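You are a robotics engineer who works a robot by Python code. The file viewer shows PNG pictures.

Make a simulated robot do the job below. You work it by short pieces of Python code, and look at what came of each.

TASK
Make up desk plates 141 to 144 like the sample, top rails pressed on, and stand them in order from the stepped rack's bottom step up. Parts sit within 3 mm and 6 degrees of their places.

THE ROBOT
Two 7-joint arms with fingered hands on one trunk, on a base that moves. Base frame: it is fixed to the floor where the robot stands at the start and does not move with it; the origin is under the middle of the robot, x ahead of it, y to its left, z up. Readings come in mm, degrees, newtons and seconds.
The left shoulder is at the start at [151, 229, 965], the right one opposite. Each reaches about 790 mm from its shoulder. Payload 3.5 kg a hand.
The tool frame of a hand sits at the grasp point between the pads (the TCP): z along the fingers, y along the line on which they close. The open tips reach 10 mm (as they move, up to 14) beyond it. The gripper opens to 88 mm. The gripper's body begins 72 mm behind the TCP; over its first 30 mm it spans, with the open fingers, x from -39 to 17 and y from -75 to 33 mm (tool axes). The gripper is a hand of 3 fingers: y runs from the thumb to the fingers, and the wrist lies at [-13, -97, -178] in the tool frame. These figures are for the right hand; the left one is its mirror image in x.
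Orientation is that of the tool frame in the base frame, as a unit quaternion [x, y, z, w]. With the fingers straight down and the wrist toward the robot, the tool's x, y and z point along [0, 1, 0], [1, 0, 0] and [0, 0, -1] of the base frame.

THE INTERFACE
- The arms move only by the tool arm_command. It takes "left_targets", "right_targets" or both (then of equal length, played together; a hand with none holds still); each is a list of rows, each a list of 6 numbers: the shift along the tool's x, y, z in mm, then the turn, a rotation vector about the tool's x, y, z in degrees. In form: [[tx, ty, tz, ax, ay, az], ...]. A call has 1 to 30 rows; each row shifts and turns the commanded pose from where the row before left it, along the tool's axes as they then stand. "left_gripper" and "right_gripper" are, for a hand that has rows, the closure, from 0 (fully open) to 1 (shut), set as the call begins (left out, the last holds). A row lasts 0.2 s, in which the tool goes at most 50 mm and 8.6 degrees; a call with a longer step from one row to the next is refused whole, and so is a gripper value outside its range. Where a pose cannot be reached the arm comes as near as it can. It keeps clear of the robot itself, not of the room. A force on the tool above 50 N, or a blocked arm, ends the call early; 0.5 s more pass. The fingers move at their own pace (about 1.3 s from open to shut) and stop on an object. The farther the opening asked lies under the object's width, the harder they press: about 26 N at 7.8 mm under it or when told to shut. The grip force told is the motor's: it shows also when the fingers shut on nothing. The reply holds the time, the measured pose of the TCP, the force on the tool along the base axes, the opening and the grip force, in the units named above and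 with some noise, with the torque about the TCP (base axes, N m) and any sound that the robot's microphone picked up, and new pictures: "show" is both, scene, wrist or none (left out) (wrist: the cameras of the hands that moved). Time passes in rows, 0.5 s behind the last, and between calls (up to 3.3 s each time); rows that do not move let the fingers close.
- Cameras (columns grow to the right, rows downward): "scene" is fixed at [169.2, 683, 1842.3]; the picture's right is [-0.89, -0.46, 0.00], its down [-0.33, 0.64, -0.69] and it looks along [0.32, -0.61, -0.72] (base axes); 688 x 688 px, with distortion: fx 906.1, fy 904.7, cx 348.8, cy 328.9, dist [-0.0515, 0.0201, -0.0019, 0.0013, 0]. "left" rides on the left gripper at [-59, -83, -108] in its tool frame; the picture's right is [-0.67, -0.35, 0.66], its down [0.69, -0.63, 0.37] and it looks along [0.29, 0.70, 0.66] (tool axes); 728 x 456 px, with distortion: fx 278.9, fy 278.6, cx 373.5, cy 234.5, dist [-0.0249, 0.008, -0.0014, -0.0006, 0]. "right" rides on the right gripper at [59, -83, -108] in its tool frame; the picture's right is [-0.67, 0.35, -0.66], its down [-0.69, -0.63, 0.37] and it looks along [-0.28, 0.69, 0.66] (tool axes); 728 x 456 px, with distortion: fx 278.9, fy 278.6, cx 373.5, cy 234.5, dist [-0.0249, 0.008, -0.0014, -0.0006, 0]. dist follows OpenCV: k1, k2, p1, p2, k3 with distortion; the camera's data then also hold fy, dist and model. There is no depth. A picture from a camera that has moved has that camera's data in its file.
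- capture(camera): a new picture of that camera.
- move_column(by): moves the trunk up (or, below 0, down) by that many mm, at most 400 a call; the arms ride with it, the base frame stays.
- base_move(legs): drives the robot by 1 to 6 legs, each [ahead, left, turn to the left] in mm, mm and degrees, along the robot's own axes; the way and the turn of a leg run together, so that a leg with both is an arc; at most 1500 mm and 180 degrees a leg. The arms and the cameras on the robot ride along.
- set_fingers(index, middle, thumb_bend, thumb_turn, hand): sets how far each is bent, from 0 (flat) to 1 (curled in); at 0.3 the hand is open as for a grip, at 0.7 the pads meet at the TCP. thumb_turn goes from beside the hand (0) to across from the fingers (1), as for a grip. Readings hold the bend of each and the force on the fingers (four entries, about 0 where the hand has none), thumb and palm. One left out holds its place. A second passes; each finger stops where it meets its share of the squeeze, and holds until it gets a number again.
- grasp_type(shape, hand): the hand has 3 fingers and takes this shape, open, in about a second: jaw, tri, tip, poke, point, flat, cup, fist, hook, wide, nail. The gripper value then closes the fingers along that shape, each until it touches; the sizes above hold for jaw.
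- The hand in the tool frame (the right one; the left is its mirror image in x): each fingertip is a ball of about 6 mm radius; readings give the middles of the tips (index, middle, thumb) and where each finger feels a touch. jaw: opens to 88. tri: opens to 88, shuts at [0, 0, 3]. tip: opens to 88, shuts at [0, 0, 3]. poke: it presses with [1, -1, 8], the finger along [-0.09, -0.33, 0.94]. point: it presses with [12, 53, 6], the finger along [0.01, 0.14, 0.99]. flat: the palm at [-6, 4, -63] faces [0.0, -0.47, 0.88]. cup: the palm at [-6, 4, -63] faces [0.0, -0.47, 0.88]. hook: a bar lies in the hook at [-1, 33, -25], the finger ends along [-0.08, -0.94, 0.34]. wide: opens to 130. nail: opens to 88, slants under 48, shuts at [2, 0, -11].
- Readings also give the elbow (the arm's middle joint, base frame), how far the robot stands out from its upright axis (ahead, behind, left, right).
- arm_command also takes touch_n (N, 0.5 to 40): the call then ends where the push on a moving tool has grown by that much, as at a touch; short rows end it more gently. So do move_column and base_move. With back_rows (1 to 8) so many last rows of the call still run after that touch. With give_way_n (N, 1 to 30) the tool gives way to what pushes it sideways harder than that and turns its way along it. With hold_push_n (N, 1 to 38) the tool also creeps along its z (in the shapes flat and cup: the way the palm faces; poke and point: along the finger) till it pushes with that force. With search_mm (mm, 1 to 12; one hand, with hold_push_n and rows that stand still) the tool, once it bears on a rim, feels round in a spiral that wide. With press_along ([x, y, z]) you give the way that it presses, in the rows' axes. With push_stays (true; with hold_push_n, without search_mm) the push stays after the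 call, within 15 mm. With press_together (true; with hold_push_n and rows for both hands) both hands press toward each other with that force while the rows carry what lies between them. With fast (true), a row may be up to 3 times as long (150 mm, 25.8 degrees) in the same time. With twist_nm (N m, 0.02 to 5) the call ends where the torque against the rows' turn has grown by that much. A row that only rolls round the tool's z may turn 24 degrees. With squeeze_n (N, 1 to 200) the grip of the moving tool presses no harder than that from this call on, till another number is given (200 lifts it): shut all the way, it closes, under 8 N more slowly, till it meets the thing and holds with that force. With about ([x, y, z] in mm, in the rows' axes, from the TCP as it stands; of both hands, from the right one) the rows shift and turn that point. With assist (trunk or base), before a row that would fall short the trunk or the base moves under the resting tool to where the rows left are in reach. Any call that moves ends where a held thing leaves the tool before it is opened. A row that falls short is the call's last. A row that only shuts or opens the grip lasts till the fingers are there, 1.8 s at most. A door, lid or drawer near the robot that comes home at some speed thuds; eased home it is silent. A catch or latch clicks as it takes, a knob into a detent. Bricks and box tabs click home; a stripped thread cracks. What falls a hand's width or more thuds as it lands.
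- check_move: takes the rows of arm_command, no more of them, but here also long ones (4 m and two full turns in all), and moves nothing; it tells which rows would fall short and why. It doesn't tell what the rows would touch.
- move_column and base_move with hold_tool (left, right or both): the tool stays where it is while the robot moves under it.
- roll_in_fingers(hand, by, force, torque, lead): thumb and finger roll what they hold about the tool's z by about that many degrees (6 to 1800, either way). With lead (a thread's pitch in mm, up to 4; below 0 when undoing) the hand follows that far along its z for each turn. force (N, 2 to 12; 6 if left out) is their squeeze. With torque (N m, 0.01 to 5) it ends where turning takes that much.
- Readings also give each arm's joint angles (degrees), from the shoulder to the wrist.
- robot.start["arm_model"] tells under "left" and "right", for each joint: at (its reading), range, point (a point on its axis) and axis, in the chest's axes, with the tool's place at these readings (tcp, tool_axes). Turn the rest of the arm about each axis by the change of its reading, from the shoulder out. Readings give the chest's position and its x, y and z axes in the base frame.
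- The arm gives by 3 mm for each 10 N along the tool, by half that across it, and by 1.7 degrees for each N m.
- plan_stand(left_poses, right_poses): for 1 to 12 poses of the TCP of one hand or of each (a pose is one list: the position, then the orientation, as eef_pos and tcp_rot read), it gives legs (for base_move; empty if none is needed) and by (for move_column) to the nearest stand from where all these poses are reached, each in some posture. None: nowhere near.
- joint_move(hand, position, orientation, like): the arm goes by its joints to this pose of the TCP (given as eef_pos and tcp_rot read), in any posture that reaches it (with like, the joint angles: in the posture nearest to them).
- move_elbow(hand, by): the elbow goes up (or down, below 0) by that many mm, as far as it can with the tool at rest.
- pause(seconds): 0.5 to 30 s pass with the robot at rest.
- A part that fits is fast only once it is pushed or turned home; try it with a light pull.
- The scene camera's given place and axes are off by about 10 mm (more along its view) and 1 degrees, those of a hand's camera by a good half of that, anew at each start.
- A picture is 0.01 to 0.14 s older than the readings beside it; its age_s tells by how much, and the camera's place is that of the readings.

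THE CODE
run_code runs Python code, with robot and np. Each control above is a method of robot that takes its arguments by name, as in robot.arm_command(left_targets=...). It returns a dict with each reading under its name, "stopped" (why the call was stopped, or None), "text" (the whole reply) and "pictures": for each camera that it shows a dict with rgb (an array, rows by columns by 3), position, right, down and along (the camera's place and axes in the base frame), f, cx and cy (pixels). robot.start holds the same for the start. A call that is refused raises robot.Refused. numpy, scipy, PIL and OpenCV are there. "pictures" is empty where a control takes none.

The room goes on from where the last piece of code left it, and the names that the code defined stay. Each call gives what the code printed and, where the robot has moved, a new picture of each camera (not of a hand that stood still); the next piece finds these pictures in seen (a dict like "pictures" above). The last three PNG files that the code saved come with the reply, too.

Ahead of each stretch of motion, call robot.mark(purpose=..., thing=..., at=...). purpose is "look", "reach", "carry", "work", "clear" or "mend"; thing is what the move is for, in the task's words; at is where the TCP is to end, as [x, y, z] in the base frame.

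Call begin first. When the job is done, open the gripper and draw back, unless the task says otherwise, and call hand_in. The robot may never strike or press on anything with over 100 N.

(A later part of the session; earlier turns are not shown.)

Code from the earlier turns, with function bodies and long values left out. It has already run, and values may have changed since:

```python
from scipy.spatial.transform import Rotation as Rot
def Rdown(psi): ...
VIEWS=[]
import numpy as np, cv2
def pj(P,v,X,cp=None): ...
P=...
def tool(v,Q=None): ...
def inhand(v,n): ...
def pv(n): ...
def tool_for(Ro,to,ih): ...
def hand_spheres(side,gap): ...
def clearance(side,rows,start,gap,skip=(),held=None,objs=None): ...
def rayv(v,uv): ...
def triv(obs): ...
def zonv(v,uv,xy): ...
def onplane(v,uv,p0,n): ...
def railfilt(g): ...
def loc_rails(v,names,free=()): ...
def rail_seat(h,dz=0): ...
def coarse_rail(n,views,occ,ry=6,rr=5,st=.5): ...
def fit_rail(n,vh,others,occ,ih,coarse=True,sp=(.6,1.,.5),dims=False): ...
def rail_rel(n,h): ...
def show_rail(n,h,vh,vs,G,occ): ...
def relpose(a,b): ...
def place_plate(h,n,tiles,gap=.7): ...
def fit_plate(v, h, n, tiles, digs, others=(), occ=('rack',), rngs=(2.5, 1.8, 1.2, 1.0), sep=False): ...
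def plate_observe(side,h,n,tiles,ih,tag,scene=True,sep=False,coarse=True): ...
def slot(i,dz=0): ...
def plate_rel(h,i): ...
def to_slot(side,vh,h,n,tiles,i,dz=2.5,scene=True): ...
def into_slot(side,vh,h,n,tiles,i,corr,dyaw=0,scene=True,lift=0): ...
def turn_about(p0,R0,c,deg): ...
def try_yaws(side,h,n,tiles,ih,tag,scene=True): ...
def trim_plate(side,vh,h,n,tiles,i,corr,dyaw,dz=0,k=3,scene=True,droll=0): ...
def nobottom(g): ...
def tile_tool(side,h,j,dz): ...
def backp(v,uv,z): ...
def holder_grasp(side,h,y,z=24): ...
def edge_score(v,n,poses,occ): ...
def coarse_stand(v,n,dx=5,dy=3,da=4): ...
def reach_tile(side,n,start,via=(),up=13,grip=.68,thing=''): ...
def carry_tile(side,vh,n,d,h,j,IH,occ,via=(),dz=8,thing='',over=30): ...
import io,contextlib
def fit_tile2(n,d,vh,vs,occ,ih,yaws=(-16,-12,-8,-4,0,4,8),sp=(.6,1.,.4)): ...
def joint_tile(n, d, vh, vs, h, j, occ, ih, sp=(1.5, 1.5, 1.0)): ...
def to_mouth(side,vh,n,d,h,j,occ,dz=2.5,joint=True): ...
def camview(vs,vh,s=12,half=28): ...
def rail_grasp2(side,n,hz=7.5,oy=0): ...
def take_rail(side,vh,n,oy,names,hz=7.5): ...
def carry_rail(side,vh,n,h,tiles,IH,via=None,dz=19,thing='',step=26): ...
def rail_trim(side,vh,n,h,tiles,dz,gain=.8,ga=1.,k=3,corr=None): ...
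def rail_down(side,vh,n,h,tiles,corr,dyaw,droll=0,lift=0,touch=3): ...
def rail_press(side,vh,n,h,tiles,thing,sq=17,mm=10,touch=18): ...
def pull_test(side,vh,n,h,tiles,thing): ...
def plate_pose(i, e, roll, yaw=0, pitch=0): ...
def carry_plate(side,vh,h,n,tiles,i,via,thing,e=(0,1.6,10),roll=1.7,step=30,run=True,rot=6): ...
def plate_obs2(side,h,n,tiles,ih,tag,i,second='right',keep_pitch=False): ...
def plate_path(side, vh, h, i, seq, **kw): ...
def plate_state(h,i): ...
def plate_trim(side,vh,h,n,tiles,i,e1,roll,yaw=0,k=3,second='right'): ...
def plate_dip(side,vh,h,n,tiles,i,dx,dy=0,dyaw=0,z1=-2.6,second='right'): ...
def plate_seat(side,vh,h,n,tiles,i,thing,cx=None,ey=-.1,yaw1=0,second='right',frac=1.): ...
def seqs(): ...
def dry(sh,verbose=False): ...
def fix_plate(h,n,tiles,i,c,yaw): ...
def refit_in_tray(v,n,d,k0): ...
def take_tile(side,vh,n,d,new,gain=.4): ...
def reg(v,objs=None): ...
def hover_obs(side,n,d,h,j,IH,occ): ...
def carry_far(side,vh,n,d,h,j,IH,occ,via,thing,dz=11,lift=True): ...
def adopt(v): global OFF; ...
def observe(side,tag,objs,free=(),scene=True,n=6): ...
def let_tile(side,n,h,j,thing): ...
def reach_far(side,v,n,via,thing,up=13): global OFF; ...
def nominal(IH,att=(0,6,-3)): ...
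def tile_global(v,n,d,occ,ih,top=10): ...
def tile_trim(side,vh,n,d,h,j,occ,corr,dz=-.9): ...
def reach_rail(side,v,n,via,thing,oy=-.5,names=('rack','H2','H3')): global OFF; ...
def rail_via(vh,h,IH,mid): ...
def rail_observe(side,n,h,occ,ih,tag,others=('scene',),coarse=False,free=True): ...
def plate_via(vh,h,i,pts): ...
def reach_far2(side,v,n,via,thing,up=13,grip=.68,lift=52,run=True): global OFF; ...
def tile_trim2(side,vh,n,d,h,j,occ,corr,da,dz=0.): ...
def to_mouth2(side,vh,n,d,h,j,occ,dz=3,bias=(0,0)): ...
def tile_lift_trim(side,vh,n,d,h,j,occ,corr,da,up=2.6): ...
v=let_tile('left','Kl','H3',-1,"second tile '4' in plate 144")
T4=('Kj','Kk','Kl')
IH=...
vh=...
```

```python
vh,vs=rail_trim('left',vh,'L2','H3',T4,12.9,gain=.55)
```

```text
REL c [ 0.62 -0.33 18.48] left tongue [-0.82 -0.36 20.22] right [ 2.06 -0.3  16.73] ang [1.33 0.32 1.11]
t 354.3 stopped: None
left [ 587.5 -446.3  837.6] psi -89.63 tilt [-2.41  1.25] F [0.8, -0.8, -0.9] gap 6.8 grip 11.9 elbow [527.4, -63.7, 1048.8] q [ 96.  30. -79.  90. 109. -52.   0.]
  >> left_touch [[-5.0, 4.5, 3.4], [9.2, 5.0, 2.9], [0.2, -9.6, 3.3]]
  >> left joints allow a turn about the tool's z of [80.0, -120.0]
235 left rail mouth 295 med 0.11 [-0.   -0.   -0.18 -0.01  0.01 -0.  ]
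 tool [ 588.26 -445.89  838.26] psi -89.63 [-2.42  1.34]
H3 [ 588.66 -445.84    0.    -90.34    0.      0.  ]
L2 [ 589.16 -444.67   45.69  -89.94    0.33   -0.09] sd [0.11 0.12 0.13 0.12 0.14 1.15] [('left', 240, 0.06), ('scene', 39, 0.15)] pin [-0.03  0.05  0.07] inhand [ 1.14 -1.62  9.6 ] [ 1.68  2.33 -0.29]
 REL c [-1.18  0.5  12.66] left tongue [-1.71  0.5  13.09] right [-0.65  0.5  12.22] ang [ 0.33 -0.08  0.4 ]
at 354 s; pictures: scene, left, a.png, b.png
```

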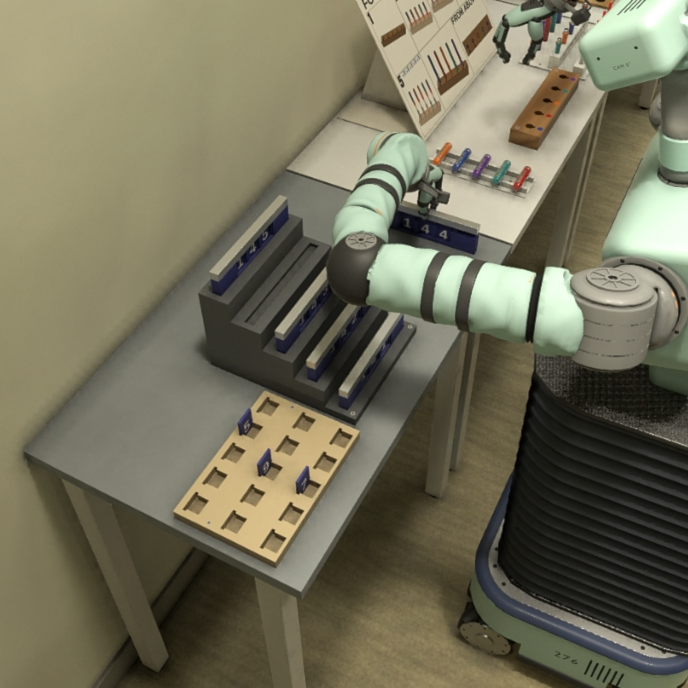

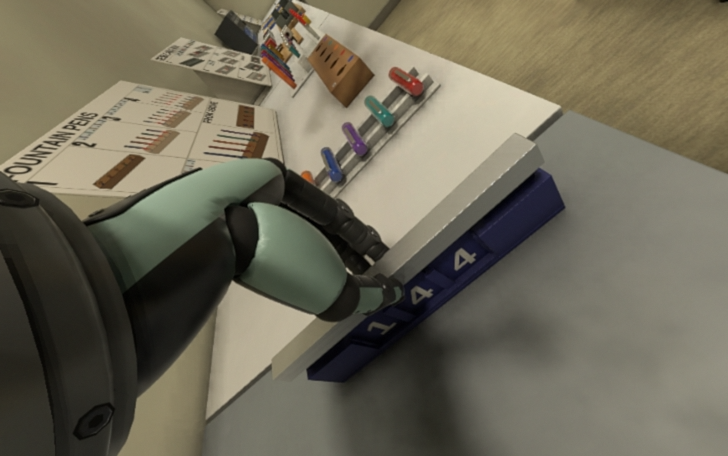

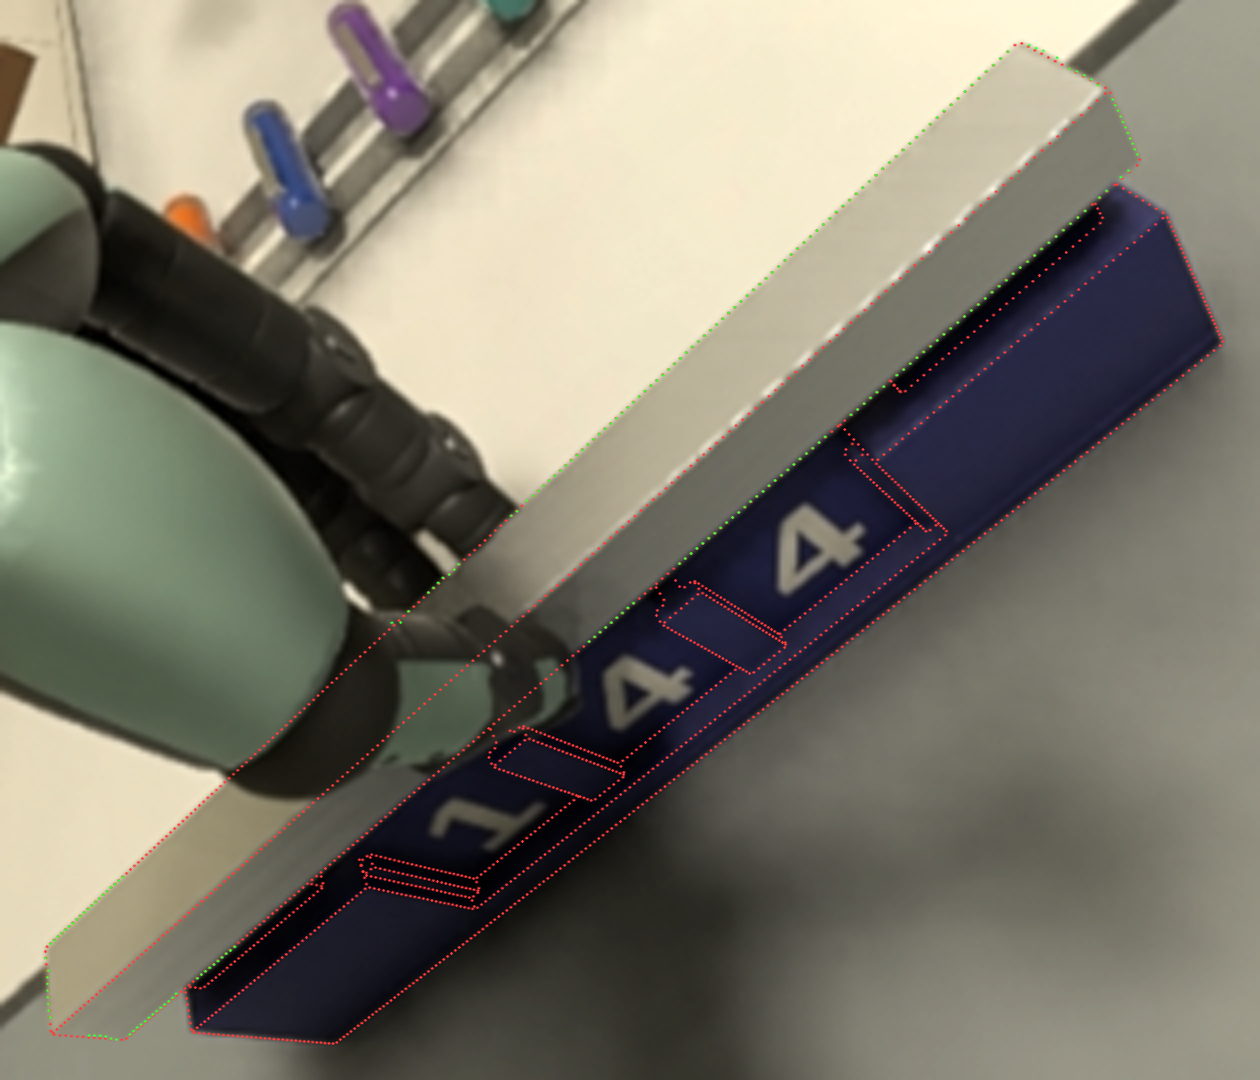

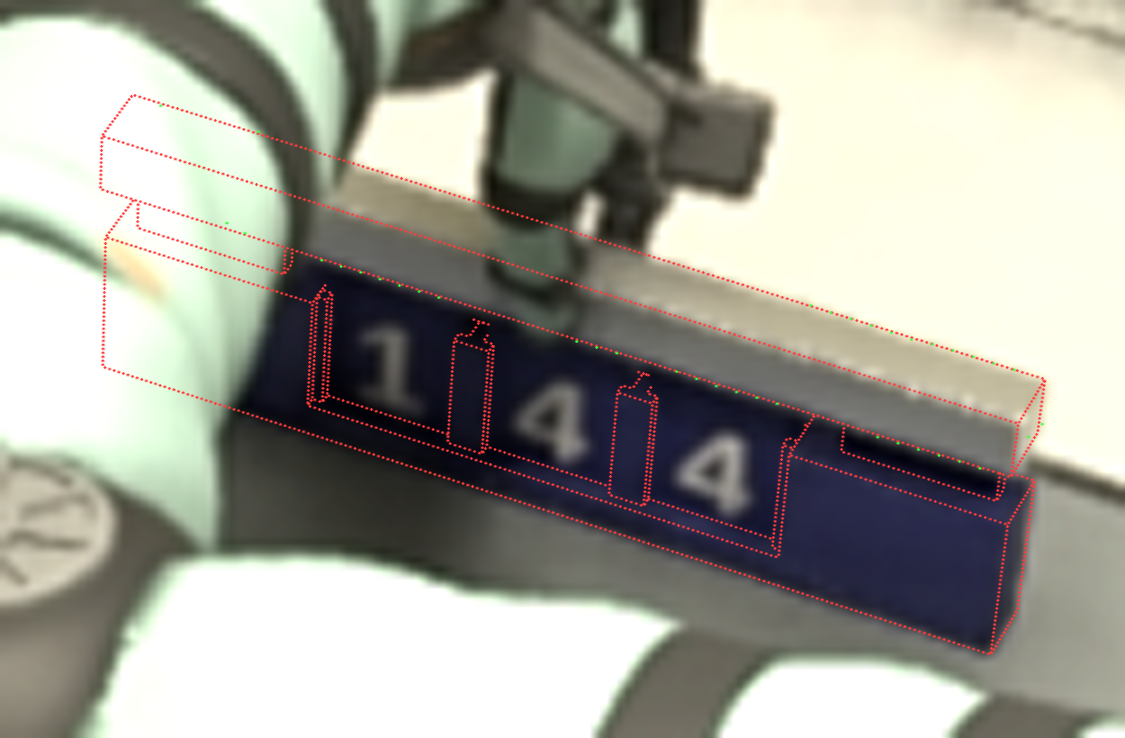

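```python
vh,vs=rail_down('left',vh,'L2','H3',T4,(0.7,-0.2),-0.35,droll=-0.2)
```

```text
REL c [-1.18  0.5  12.66] left tongue [-1.71  0.5  13.09] right [-0.65  0.5  12.22] ang [ 0.33 -0.08  0.4 ]
t 357.6 stopped: None
left [ 587.  -447.3  827.2] psi -89.97 tilt [-2.41  1.37] F [-0.1, 0.4, 2.0] gap 7.2 grip 11.7 elbow [523.5, -69.8, 1041.5] q [ 95.  29. -79.  89. 108. -52.  -1.]
  >> left_touch [[-5.2, 5.1, 3.5], [10.0, 3.9, 2.6], [0.4, -9.0, 3.3]]
  >> left joints allow a turn about the tool's z of [80.0, -130.0]
237 left rail down 230 med 0.10 [-0.   -0.    0.1  -0.04 -0.04 -0.  ]
 tool [ 587.78 -447.07  827.59] psi -90.04 [-2.41  1.37]
H3 [ 588.56 -445.95    0.    -90.28    0.      0.  ]
coarse (np.float64(2.0076900591600144), np.float64(0.0), np.float64(0.0), 0)
L2 [ 588.65 -446.13   35.12  -90.46    0.07   -0.68] sd [0.11 0.12 0.13 0.12 0.14 1.08] [('left', 249, 0.1), ('scene', 24, 0.33)] pin [-0.01  0.2  -0.09] inhand [ 1.09 -1.34  9.52] [ 1.42  1.74 -0.4 ]
 REL c [0.18 0.09 2.09] left tongue [0.41 0.09 2.18] right [-0.06  0.09  2.  ] ang [ 0.07 -0.68 -0.18]
at 358 s; pictures: scene, left, a.png, b.png
```

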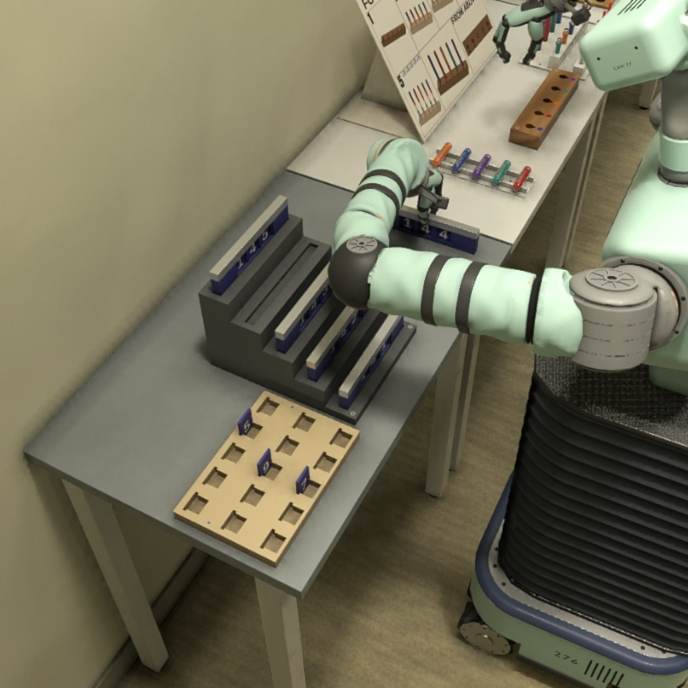

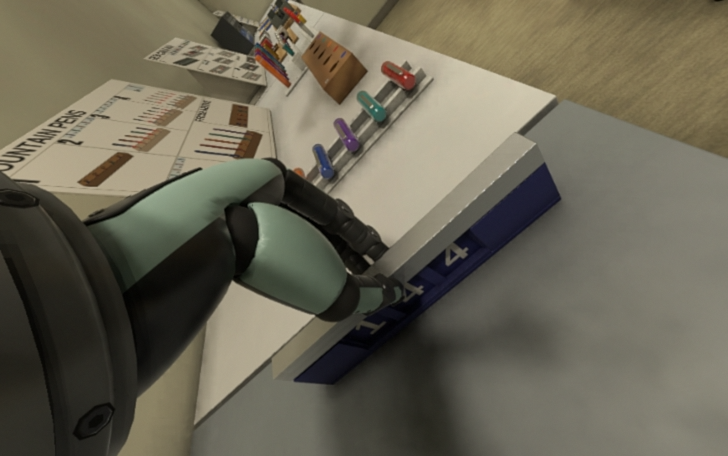

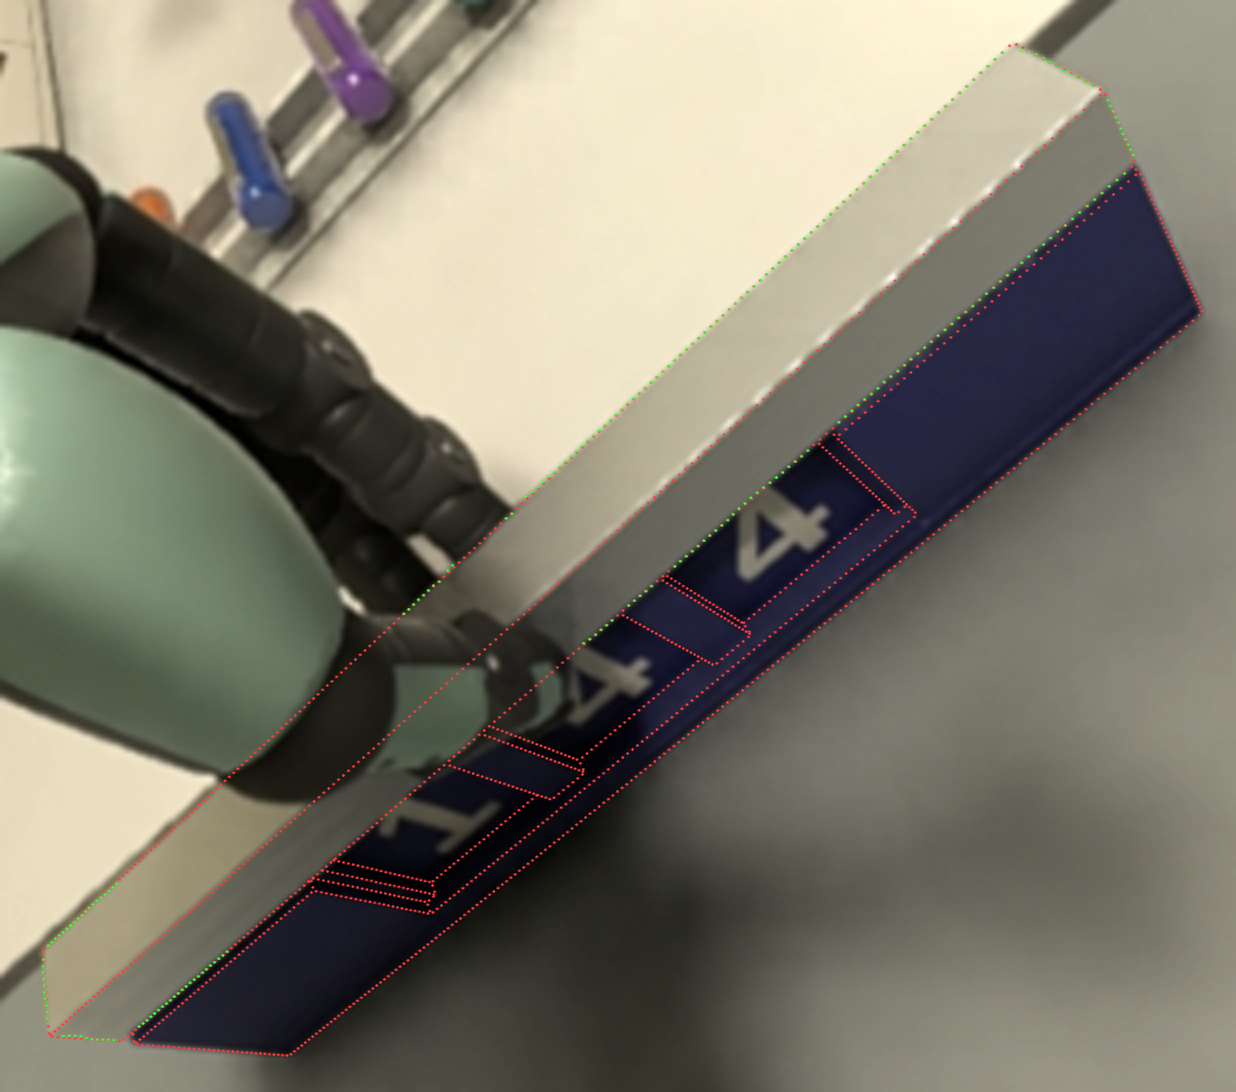

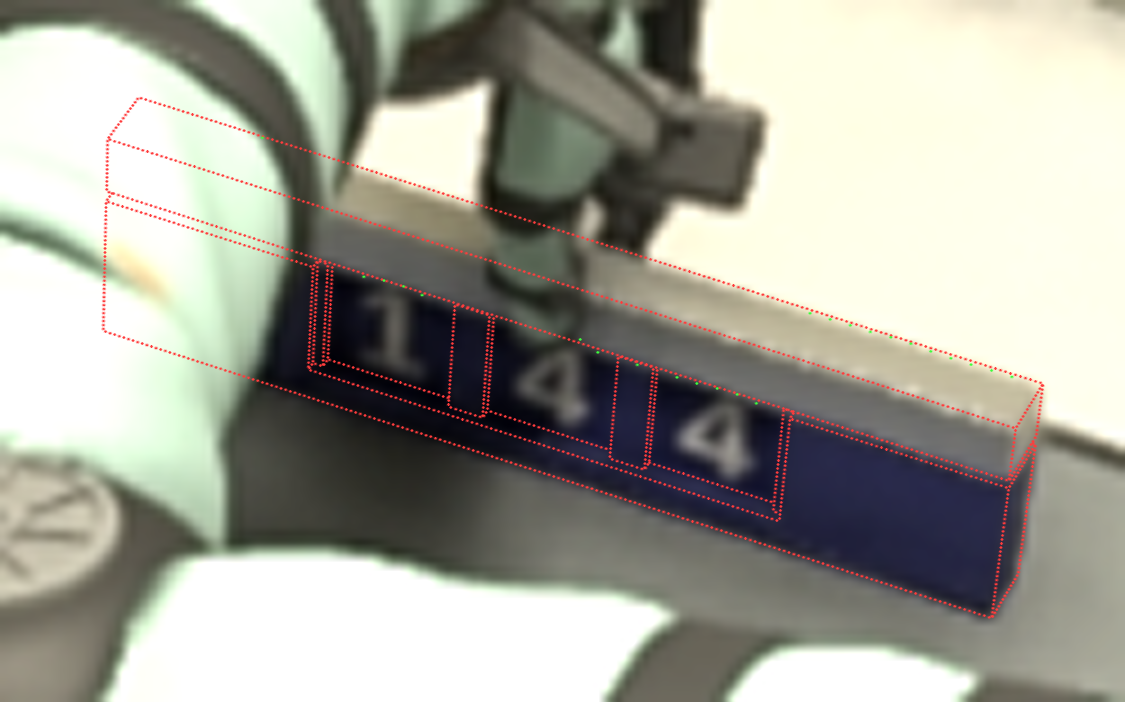

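```python
vh,vs=rail_press('left',vh,'L2','H3',T4,'top rail of plate 144',mm=9)
```

```text
t 359.9 stopped: None
left [ 587.5 -447.5  823.7] psi -90.09 tilt [-2.52  1.26] F [2.2, 0.9, 16.1] gap 6.0 grip 17.4 elbow [524.8, -71.0, 1036.6] q [ 95.  28. -79.  89. 108. -51.  -1.]
  >> left_touch [[-4.8, 5.1, 4.0], [10.2, 4.5, 2.1], [0.3, -9.2, 2.9]]
  >> left joints allow a turn about the tool's z of [80.0, -130.0]
  >> heard snap
[14.2, 5.0, 0.0, 0.0, 20.0, 0.0]
['clock: 359.9', "left joints allow a turn about the tool's z of: [80.0, -130.0]", 'heard: snap']
239 left rail pressed 236 med 0.08 [-0.   -0.12  0.93 -0.03  0.01 -0.  ]
 tool [ 587.44 -447.3   824.2 ] psi -90.04 [-2.53  1.25]
H3 [ 589.38 -445.99    0.    -91.97    0.      0.  ]
coarse (np.float64(1.9875097519505025), np.float64(-1.0), np.float64(1.0), 1.2)
L2 [ 588.88 -446.43   33.06  -91.71    0.73   -0.67] sd [0.16 0.17 0.2  0.18 0.2  1.16] [('left', 143, 0.11), ('scene', 23, 0.28)] pin [ 0.45  0.13 -1.33] inhand [ 1.61 -1.23  8.19] [ 1.92  1.87 -1.67]
 REL c [ 0.46 -0.49  0.02] left tongue [ 0.12 -0.5   0.97] right [ 0.8  -0.48 -0.93] ang [ 0.73 -0.67  0.26]
at 360 s; pictures: scene, left, a.png, b.png
```

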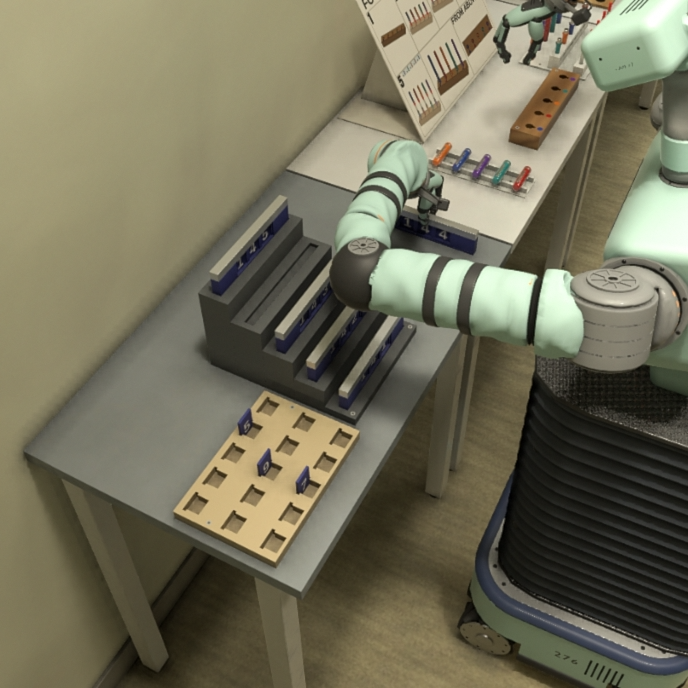

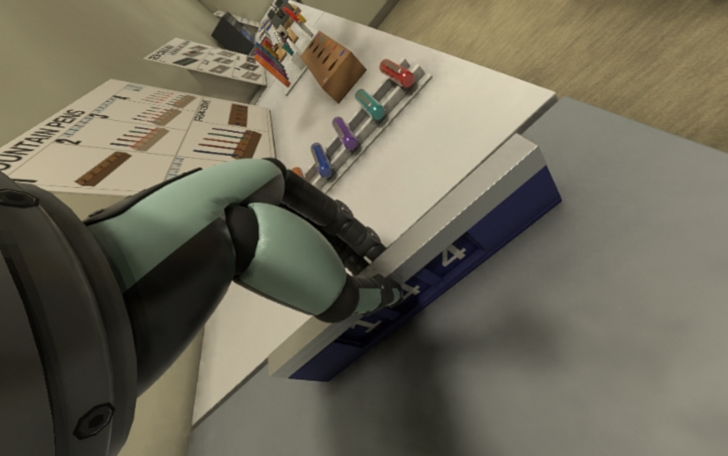

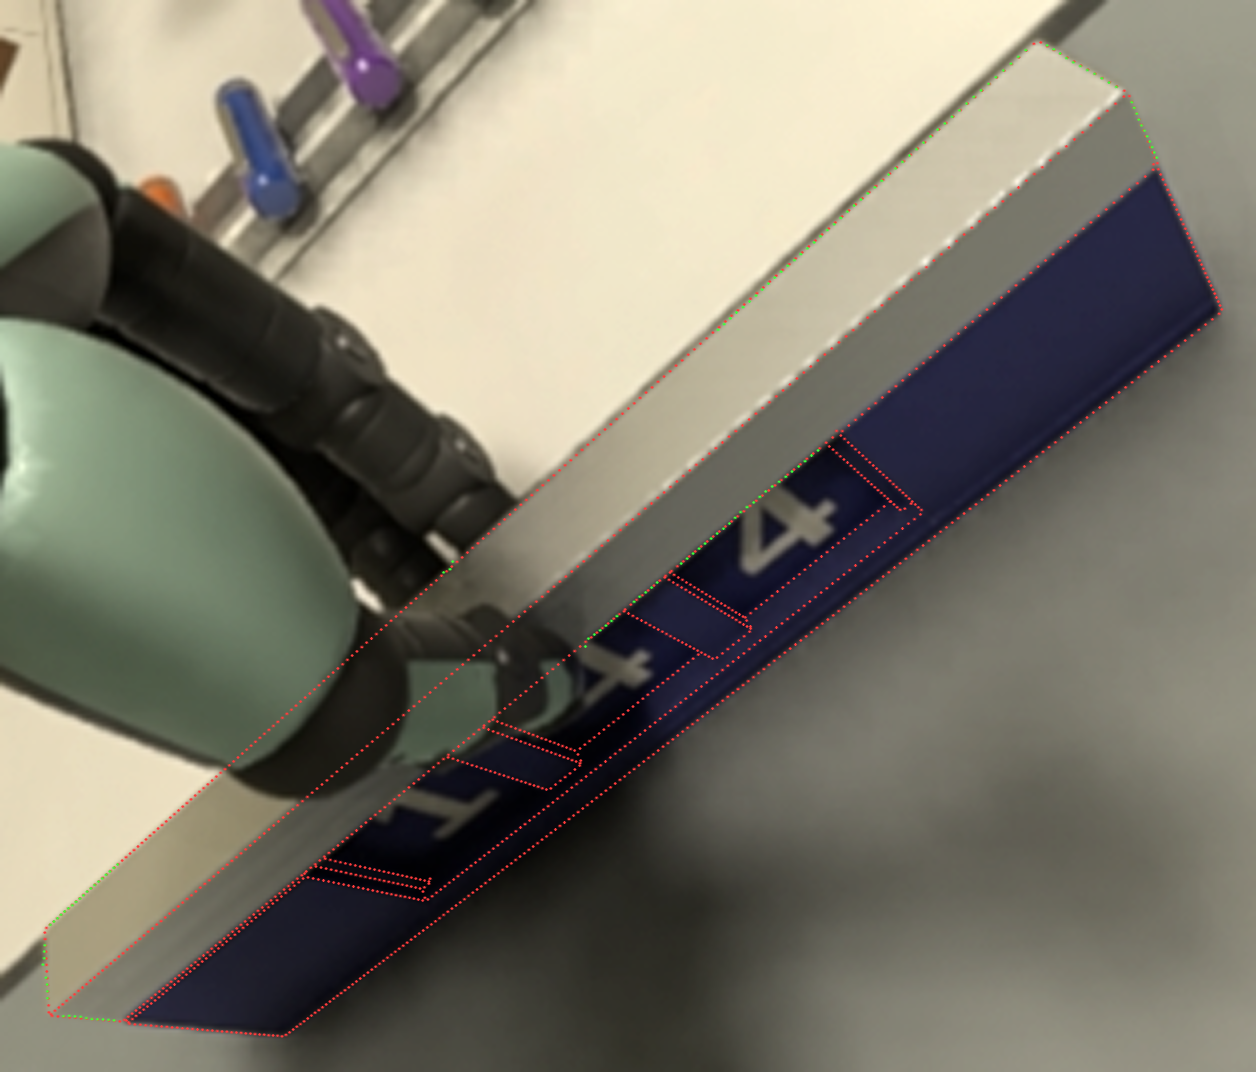

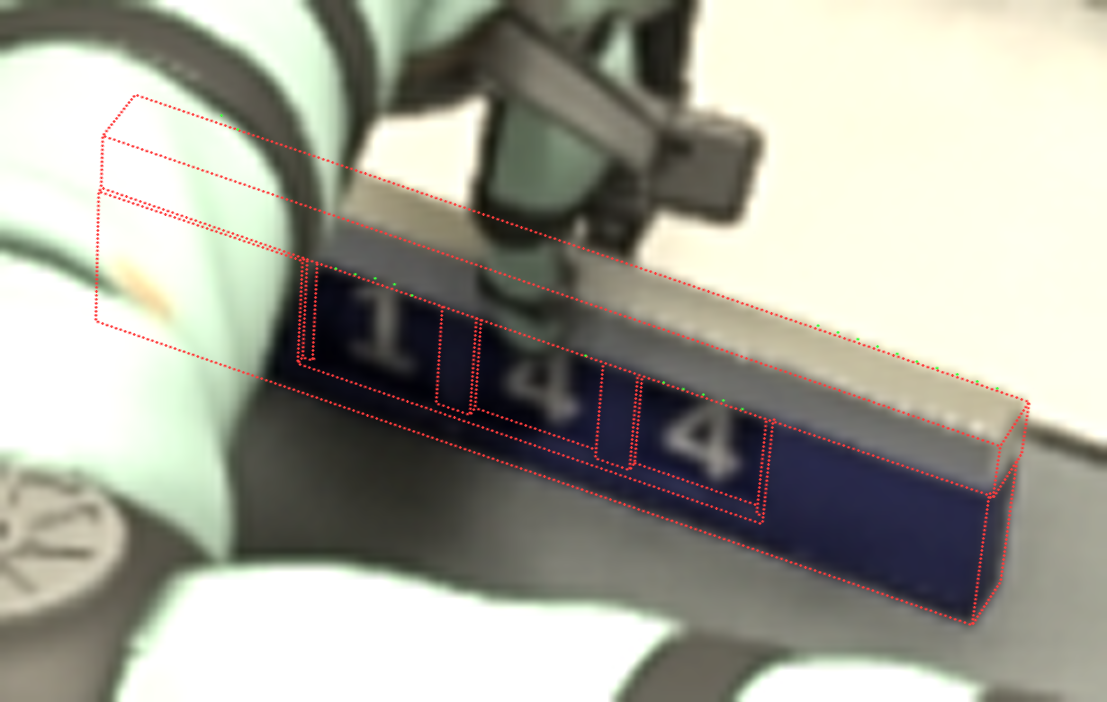

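```python
try:
    vh,vs=pull_test('left',vh,'L2','H3',T4,'light pull on the top rail of plate 144')
except Exception as e:
    import traceback; traceback.print_exc()
```

```text
t 361.4 stopped: None
left [ 586.4 -446.6  836.7] psi -90.09 tilt [-2.4   1.38] F [0.2, 0.0, -1.6] gap 5.5 grip 11.6 elbow [524.7, -68.5, 1049.9] q [ 96.  29. -79.  90. 110. -51.  -1.]
  >> left_touch [[-6.0, 6.0, 4.3], [10.1, 6.4, 3.0], [-0.6, -8.0, 3.0]]
  >> left joints allow a turn about the tool's z of [80.0, -120.0]
[8.8, 2.9, 0.0, 0.0, 11.7, 0.1] [-0.02, -0.02, -0.02]
 tool [ 586.63 -447.14  837.05] psi -90.10 [-2.41  1.43]
coarse (np.float64(1.9530271598952502), np.float64(0.0), np.float64(-1.5), 0)
L2 [ 587.22 -446.61   44.99  -91.63   -0.87   -1.58] sd [0.11 0.11 0.14 0.11 0.14 1.09] [('left', 256, 0.06), ('scene', 8, 0.71)] pin [-0.61  0.18 -0.06] inhand [ 0.81 -0.92  9.13] [ 0.5   0.86 -1.5 ]
H3 [ 586.78 -446.8    11.19  -91.28   -0.58   -0.14] sd [0.04 0.09 0.14 0.05 0.11 0.26] rail on holder [-0.07 -0.12 33.56] [ 0.03 -0.05 -0.05] [('left', 'H3', 374, 0.14), ('left', 'L2', 182, 0.07), ('scene', 'H3', 25, 0.48), ('scene', 'L2', 9, 0.69)]
at 362 s; pictures: scene, left, a.png, b.png
```

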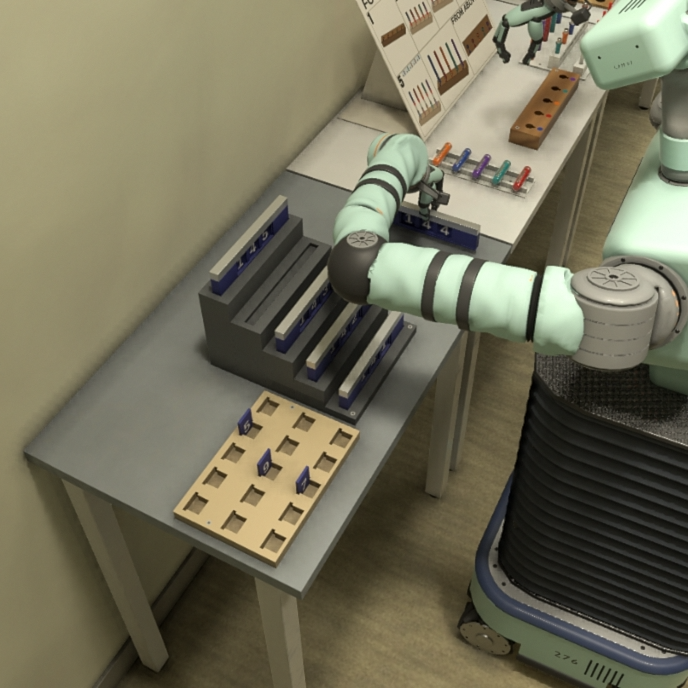

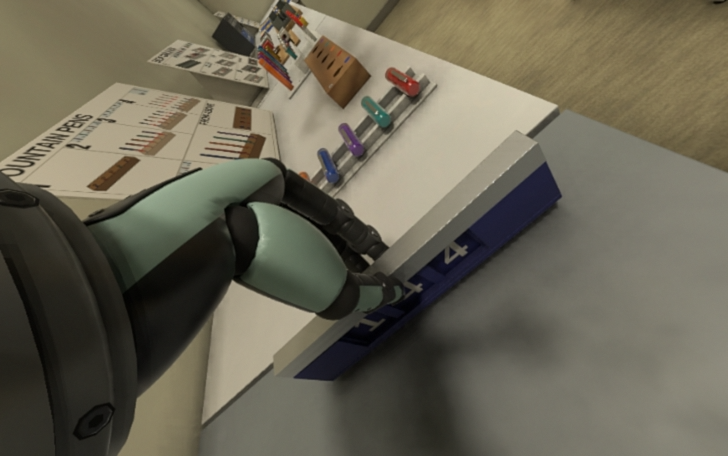

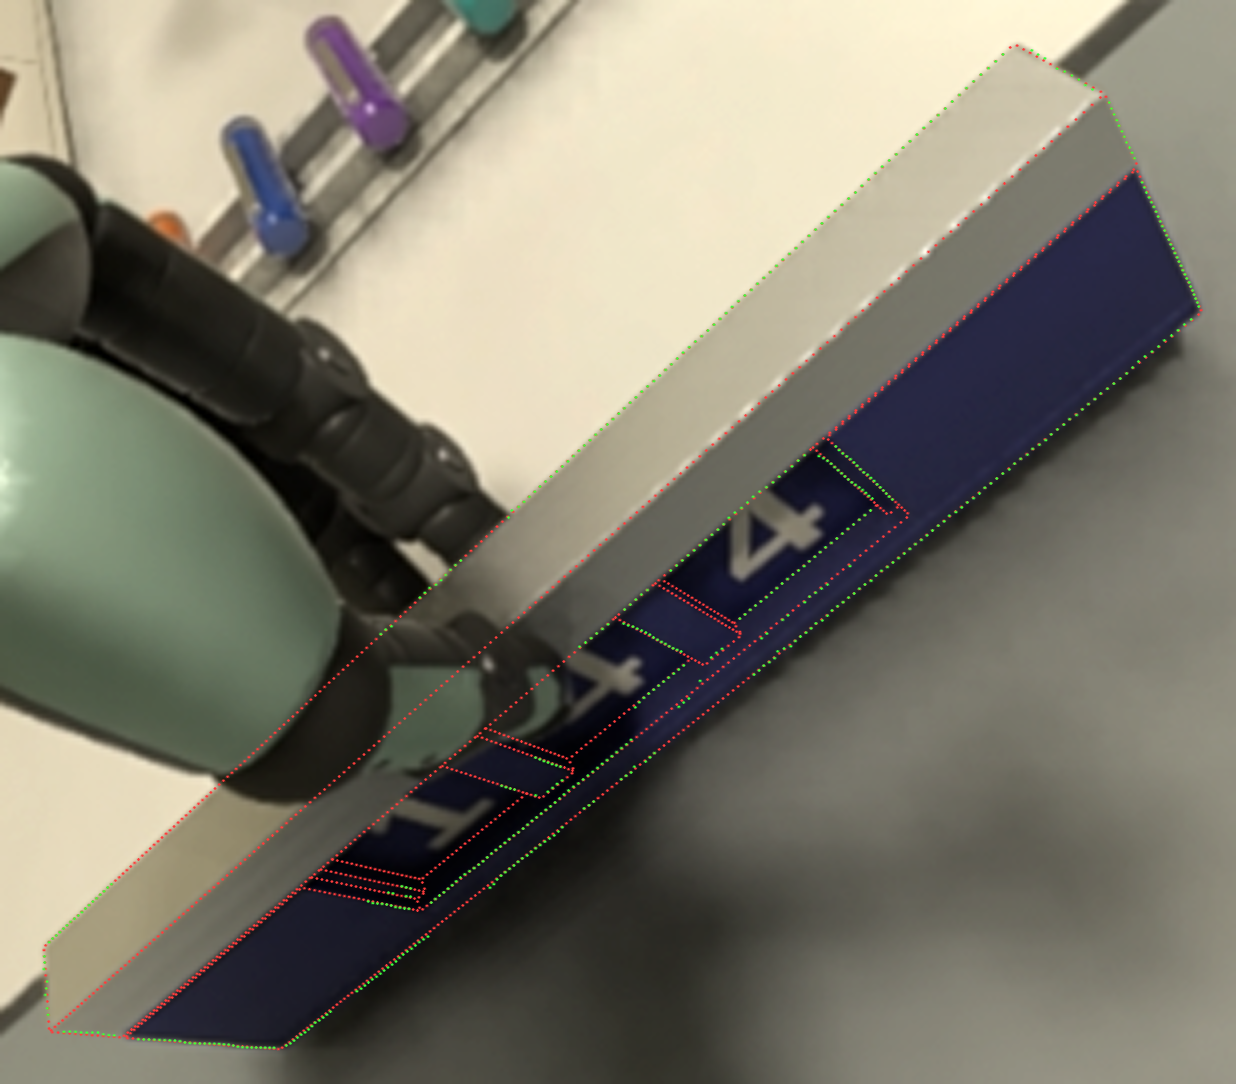

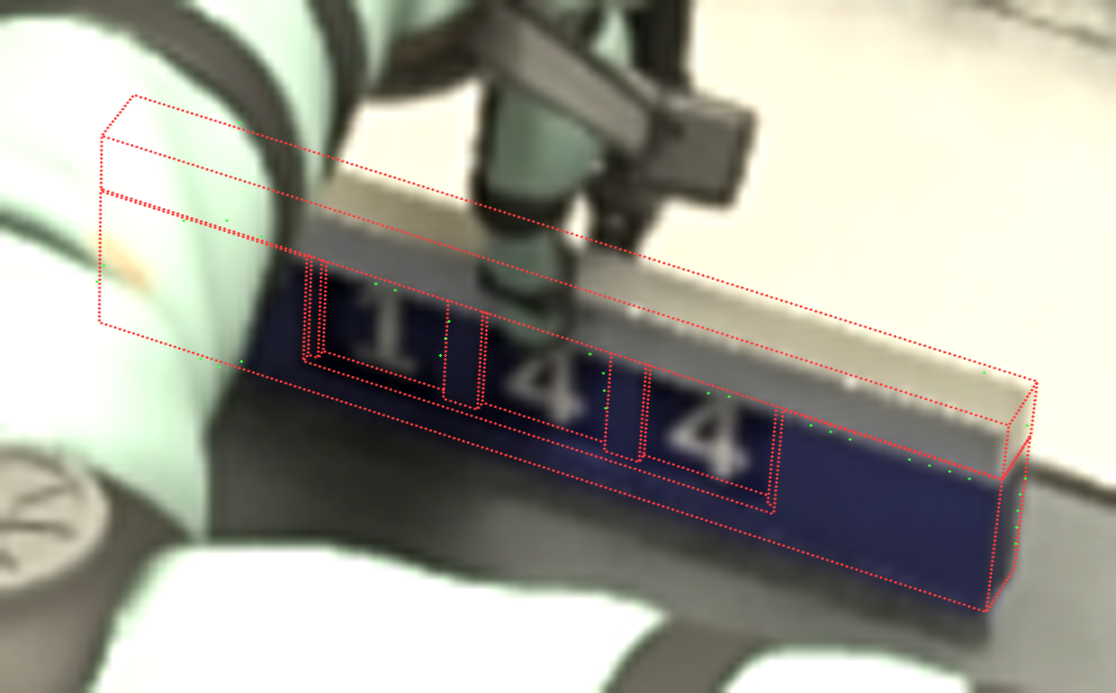

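```python
IHp=inhand(vh,'H3'); print(IHp[1],Rot.from_matrix(Rdown(0)@IHp[0]).as_rotvec(degrees=True))
for e,roll in (((0,1.6,10),1.7),((0,1.6,-3),2.3),((0,-.5,-5.9),0)):
    Ro,to=plate_pose(3,e,roll); pt,Rt=tool_for(Ro,to,IHp)
    for gap in (8,14,18):
        with contextlib.redirect_stdout(io.StringIO()): o=clearance('left',[[0]*6],(pt,Rt),gap)
        print(pt,gap,o[:3])
print(pv('Hs'),pv('Ls'))
```

```text
[ 1.21 -2.15 42.91] [ 0.82  2.29 -1.14]
[ 689.61 -131.29  958.76] 8 [(16.1, 'Ls', 'hand', 0, 2), (17.1, 'rack', 'hand', 0, 0), (24.7, 'Hs', 'hand', 0, 6)]
[ 689.61 -131.29  958.76] 14 [(13.7, 'Ls', 'hand', 0, 2), (15.5, 'rack', 'hand', 0, 0), (21.8, 'Hs', 'hand', 0, 6)]
[ 689.61 -131.29  958.76] 18 [(12.1, 'Ls', 'hand', 0, 2), (14.6, 'rack', 'hand', 0, 0), (19.9, 'Hs', 'hand', 0, 6)]
[ 689.59 -131.77  946.72] 8 [(9.7, 'rack', 'hand', 0, 0), (13.1, 'Ls', 'hand', 0, 3), (19.5, 'Hs', 'hand', 0, 2)]
[ 689.59 -131.77  946.72] 14 [(7.0, 'rack', 'hand', 0, 0), (11.8, 'Ls', 'hand', 0, 3), (17.3, 'Hs', 'hand', 0, 2)]
[ 689.59 -131.77  946.72] 18 [(5.3, 'rack', 'hand', 0, 0), (11.0, 'Ls', 'hand', 0, 3), (15.9, 'Hs', 'hand', 0, 2)]
[ 689.59 -132.07  940.12] 8 [(7.9, 'rack', 'hand', 0, 1), (10.8, 'Ls', 'hand', 0, 3), (18.8, 'Hs', 'hand', 0, 7)]
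[ 689.59 -132.07  940.12] 14 [(5.5, 'rack', 'hand', 0, 0), (9.3, 'Ls', 'hand', 0, 3), (16.4, 'Hs', 'hand', 0, 7)]
[ 689.59 -132.07  940.12] 18 [(3.5, 'rack', 'hand', 0, 0), (8.4, 'Ls', 'hand', 0, 3), (14.9, 'Hs', 'hand', 0, 7)]
[ 740.02 -131.97  146.87   -1.93    0.      0.  ] [ 740.18 -132.12  182.68   -1.49    0.      0.  ]
at 362 s; pictures: none, as the robot has not moved
```

```python
from PIL import Image, ImageDraw
ws=[w for w in VIEWS if w['cam']=='scene' and w['tag']=='rack hover'][-1]; wh=[w for w in VIEWS if w['cam']=='left' and w['tag']=='rack hover'][-1]
p,R=tool(wh); Sp=hand_spheres('left',8)[:15]; X=Sp[:,:3]@R.T+p; uv=pj(P,ws,X); s=12; x0,y0=275,215
im=Image.fromarray(np.clip(ws['rgb'][y0:y0+90,x0:x0+80]*1.6,0,255).astype(np.uint8)).resize((80*s,90*s),Image.BICUBIC); d=ImageDraw.Draw(im)
sc=np.linalg.norm(pj(P,ws,X[:1]+np.array([[.89,.46,0]]))-uv[:1])
for (u,w_),r_ in zip(uv,Sp[:,3]):
    cx_,cy_=(u-x0+.5)*s,(w_-y0+.5)*s; rr=r_*sc*s; d.ellipse([cx_-rr,cy_-rr,cx_+rr,cy_+rr],outline=(255,0,0))
im.save('a.png'); print(sc)
```

```text
0.6935569313235552
at 362 s; pictures: a.png
```

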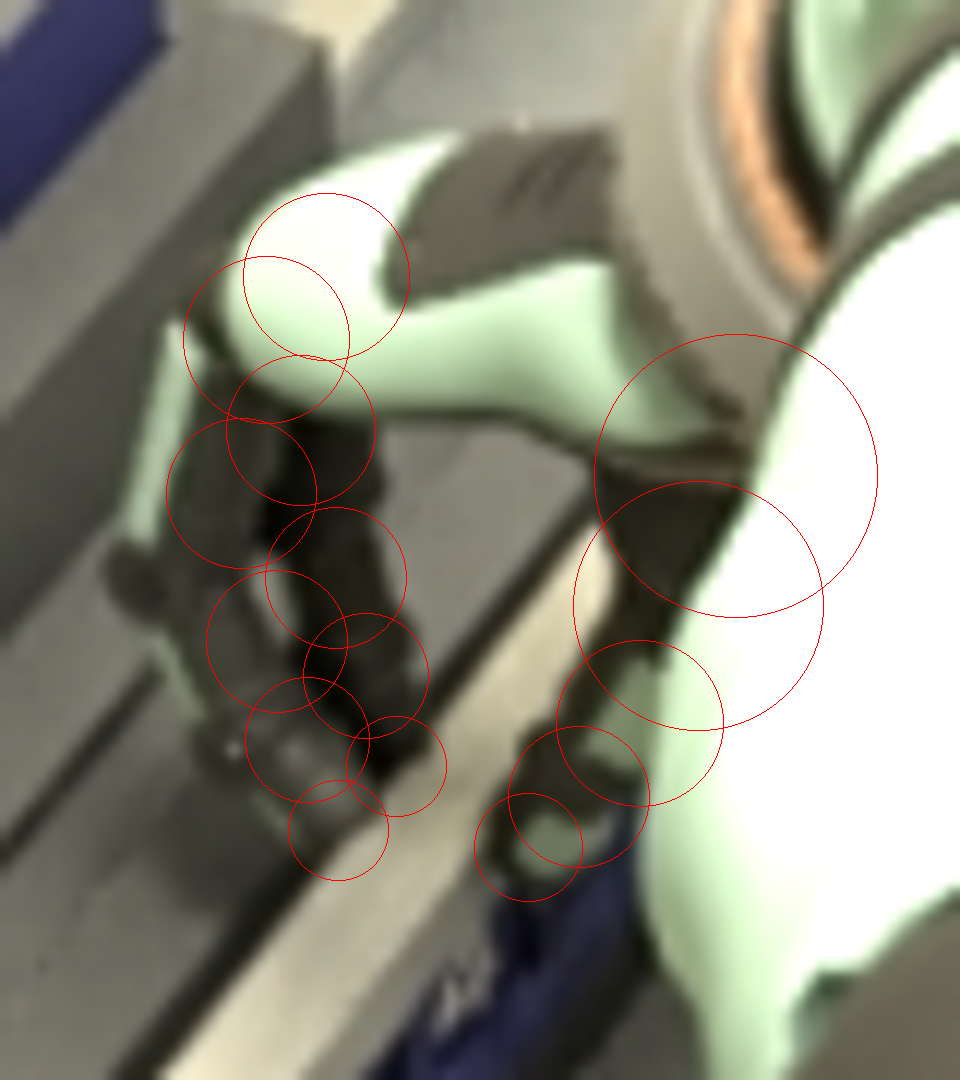

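```python
for i,w in enumerate(VIEWS):
    if w['cam']=='right' and i>60: print(i,w['tag'],w['clock'],w['tcp'][0],'id' in w)
```

```text
62 rack hover 96.2 [ 541.3 -126.5  852.6] True
64 rack mouth 97.3 [ 541.7 -124.9  846.1] True
66 rack in 99.3 [ 542.1 -126.5  845.4] True
68 rack mouth 100.8 [ 541.5 -124.5  844.9] True
70 set down 102.3 [ 541.8 -125.3  844.2] True
72 rim again 102.3 [ 541.8 -125.3  844.2] True
74 rim 12N 104.1 [ 541.  -124.5  847.3] True
76 rack trim 105.6 [ 540.1 -124.8  847.1] True
78 rack in 107.2 [ 541.1 -125.1  844.7] True
80 twist 109.5 [ 541.7 -126.8  844.3] True
82 seated 111.2 [ 541.3 -126.   841.4] True
84 seated 114.0 [ 542.6 -124.2  837.7] True
137 second 190.6 [ 558.2 -505.4 1003.7] True
139 rack mouth 191.8 [ 558.4 -505.4 1003.6] True
141 rack dip 193.6 [ 558.4 -505.3 1003.6] True
143 rack dip2 194.6 [ 558.4 -505.4 1003.6] True
145 rack seated 197.1 [ 558.3 -505.4 1003.5] True
147 rack seated 199.4 [ 558.3 -505.3 1003.6] True
at 362 s; pictures: none, as the robot has not moved
```

```python
ims=[]
for i in (139,147,82,84):
    ims.append(np.clip(VIEWS[i]['rgb']*1.3,0,255).astype(np.uint8))
Image.fromarray(np.vstack([np.hstack(ims[:2]),np.hstack(ims[2:])])).save('a.png')
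for i in range(76,87): print(i,VIEWS[i]['cam'],VIEWS[i]['tag'],VIEWS[i].get('gap'))
for i in range(134,151): print(i,VIEWS[i]['cam'],VIEWS[i]['tag'],VIEWS[i].get('gap'))
```

```text
76 right rack trim 9.7
77 scene rack trim None
78 right rack in 9.7
79 scene rack in None
80 right twist 9.3
81 scene twist None
82 right seated 9.3
83 scene seated None
84 right seated 9.1
85 scene seated None
86 left park 28.8
134 scene hang None
135 left rack hover 9.7
136 scene rack hover None
137 right second 20.9
138 left rack mouth 9.7
139 right rack mouth 20.9
140 left rack dip 10.1
141 right rack dip 20.9
142 left rack dip2 10.0
143 right rack dip2 20.9
144 left rack seated 10.1
145 right rack seated 20.9
146 left rack seated 8.7
147 right rack seated 20.9
148 left 142 released 19.3
149 left pre K13 25.8
150 scene two in None
at 362 s; pictures: a.png
```

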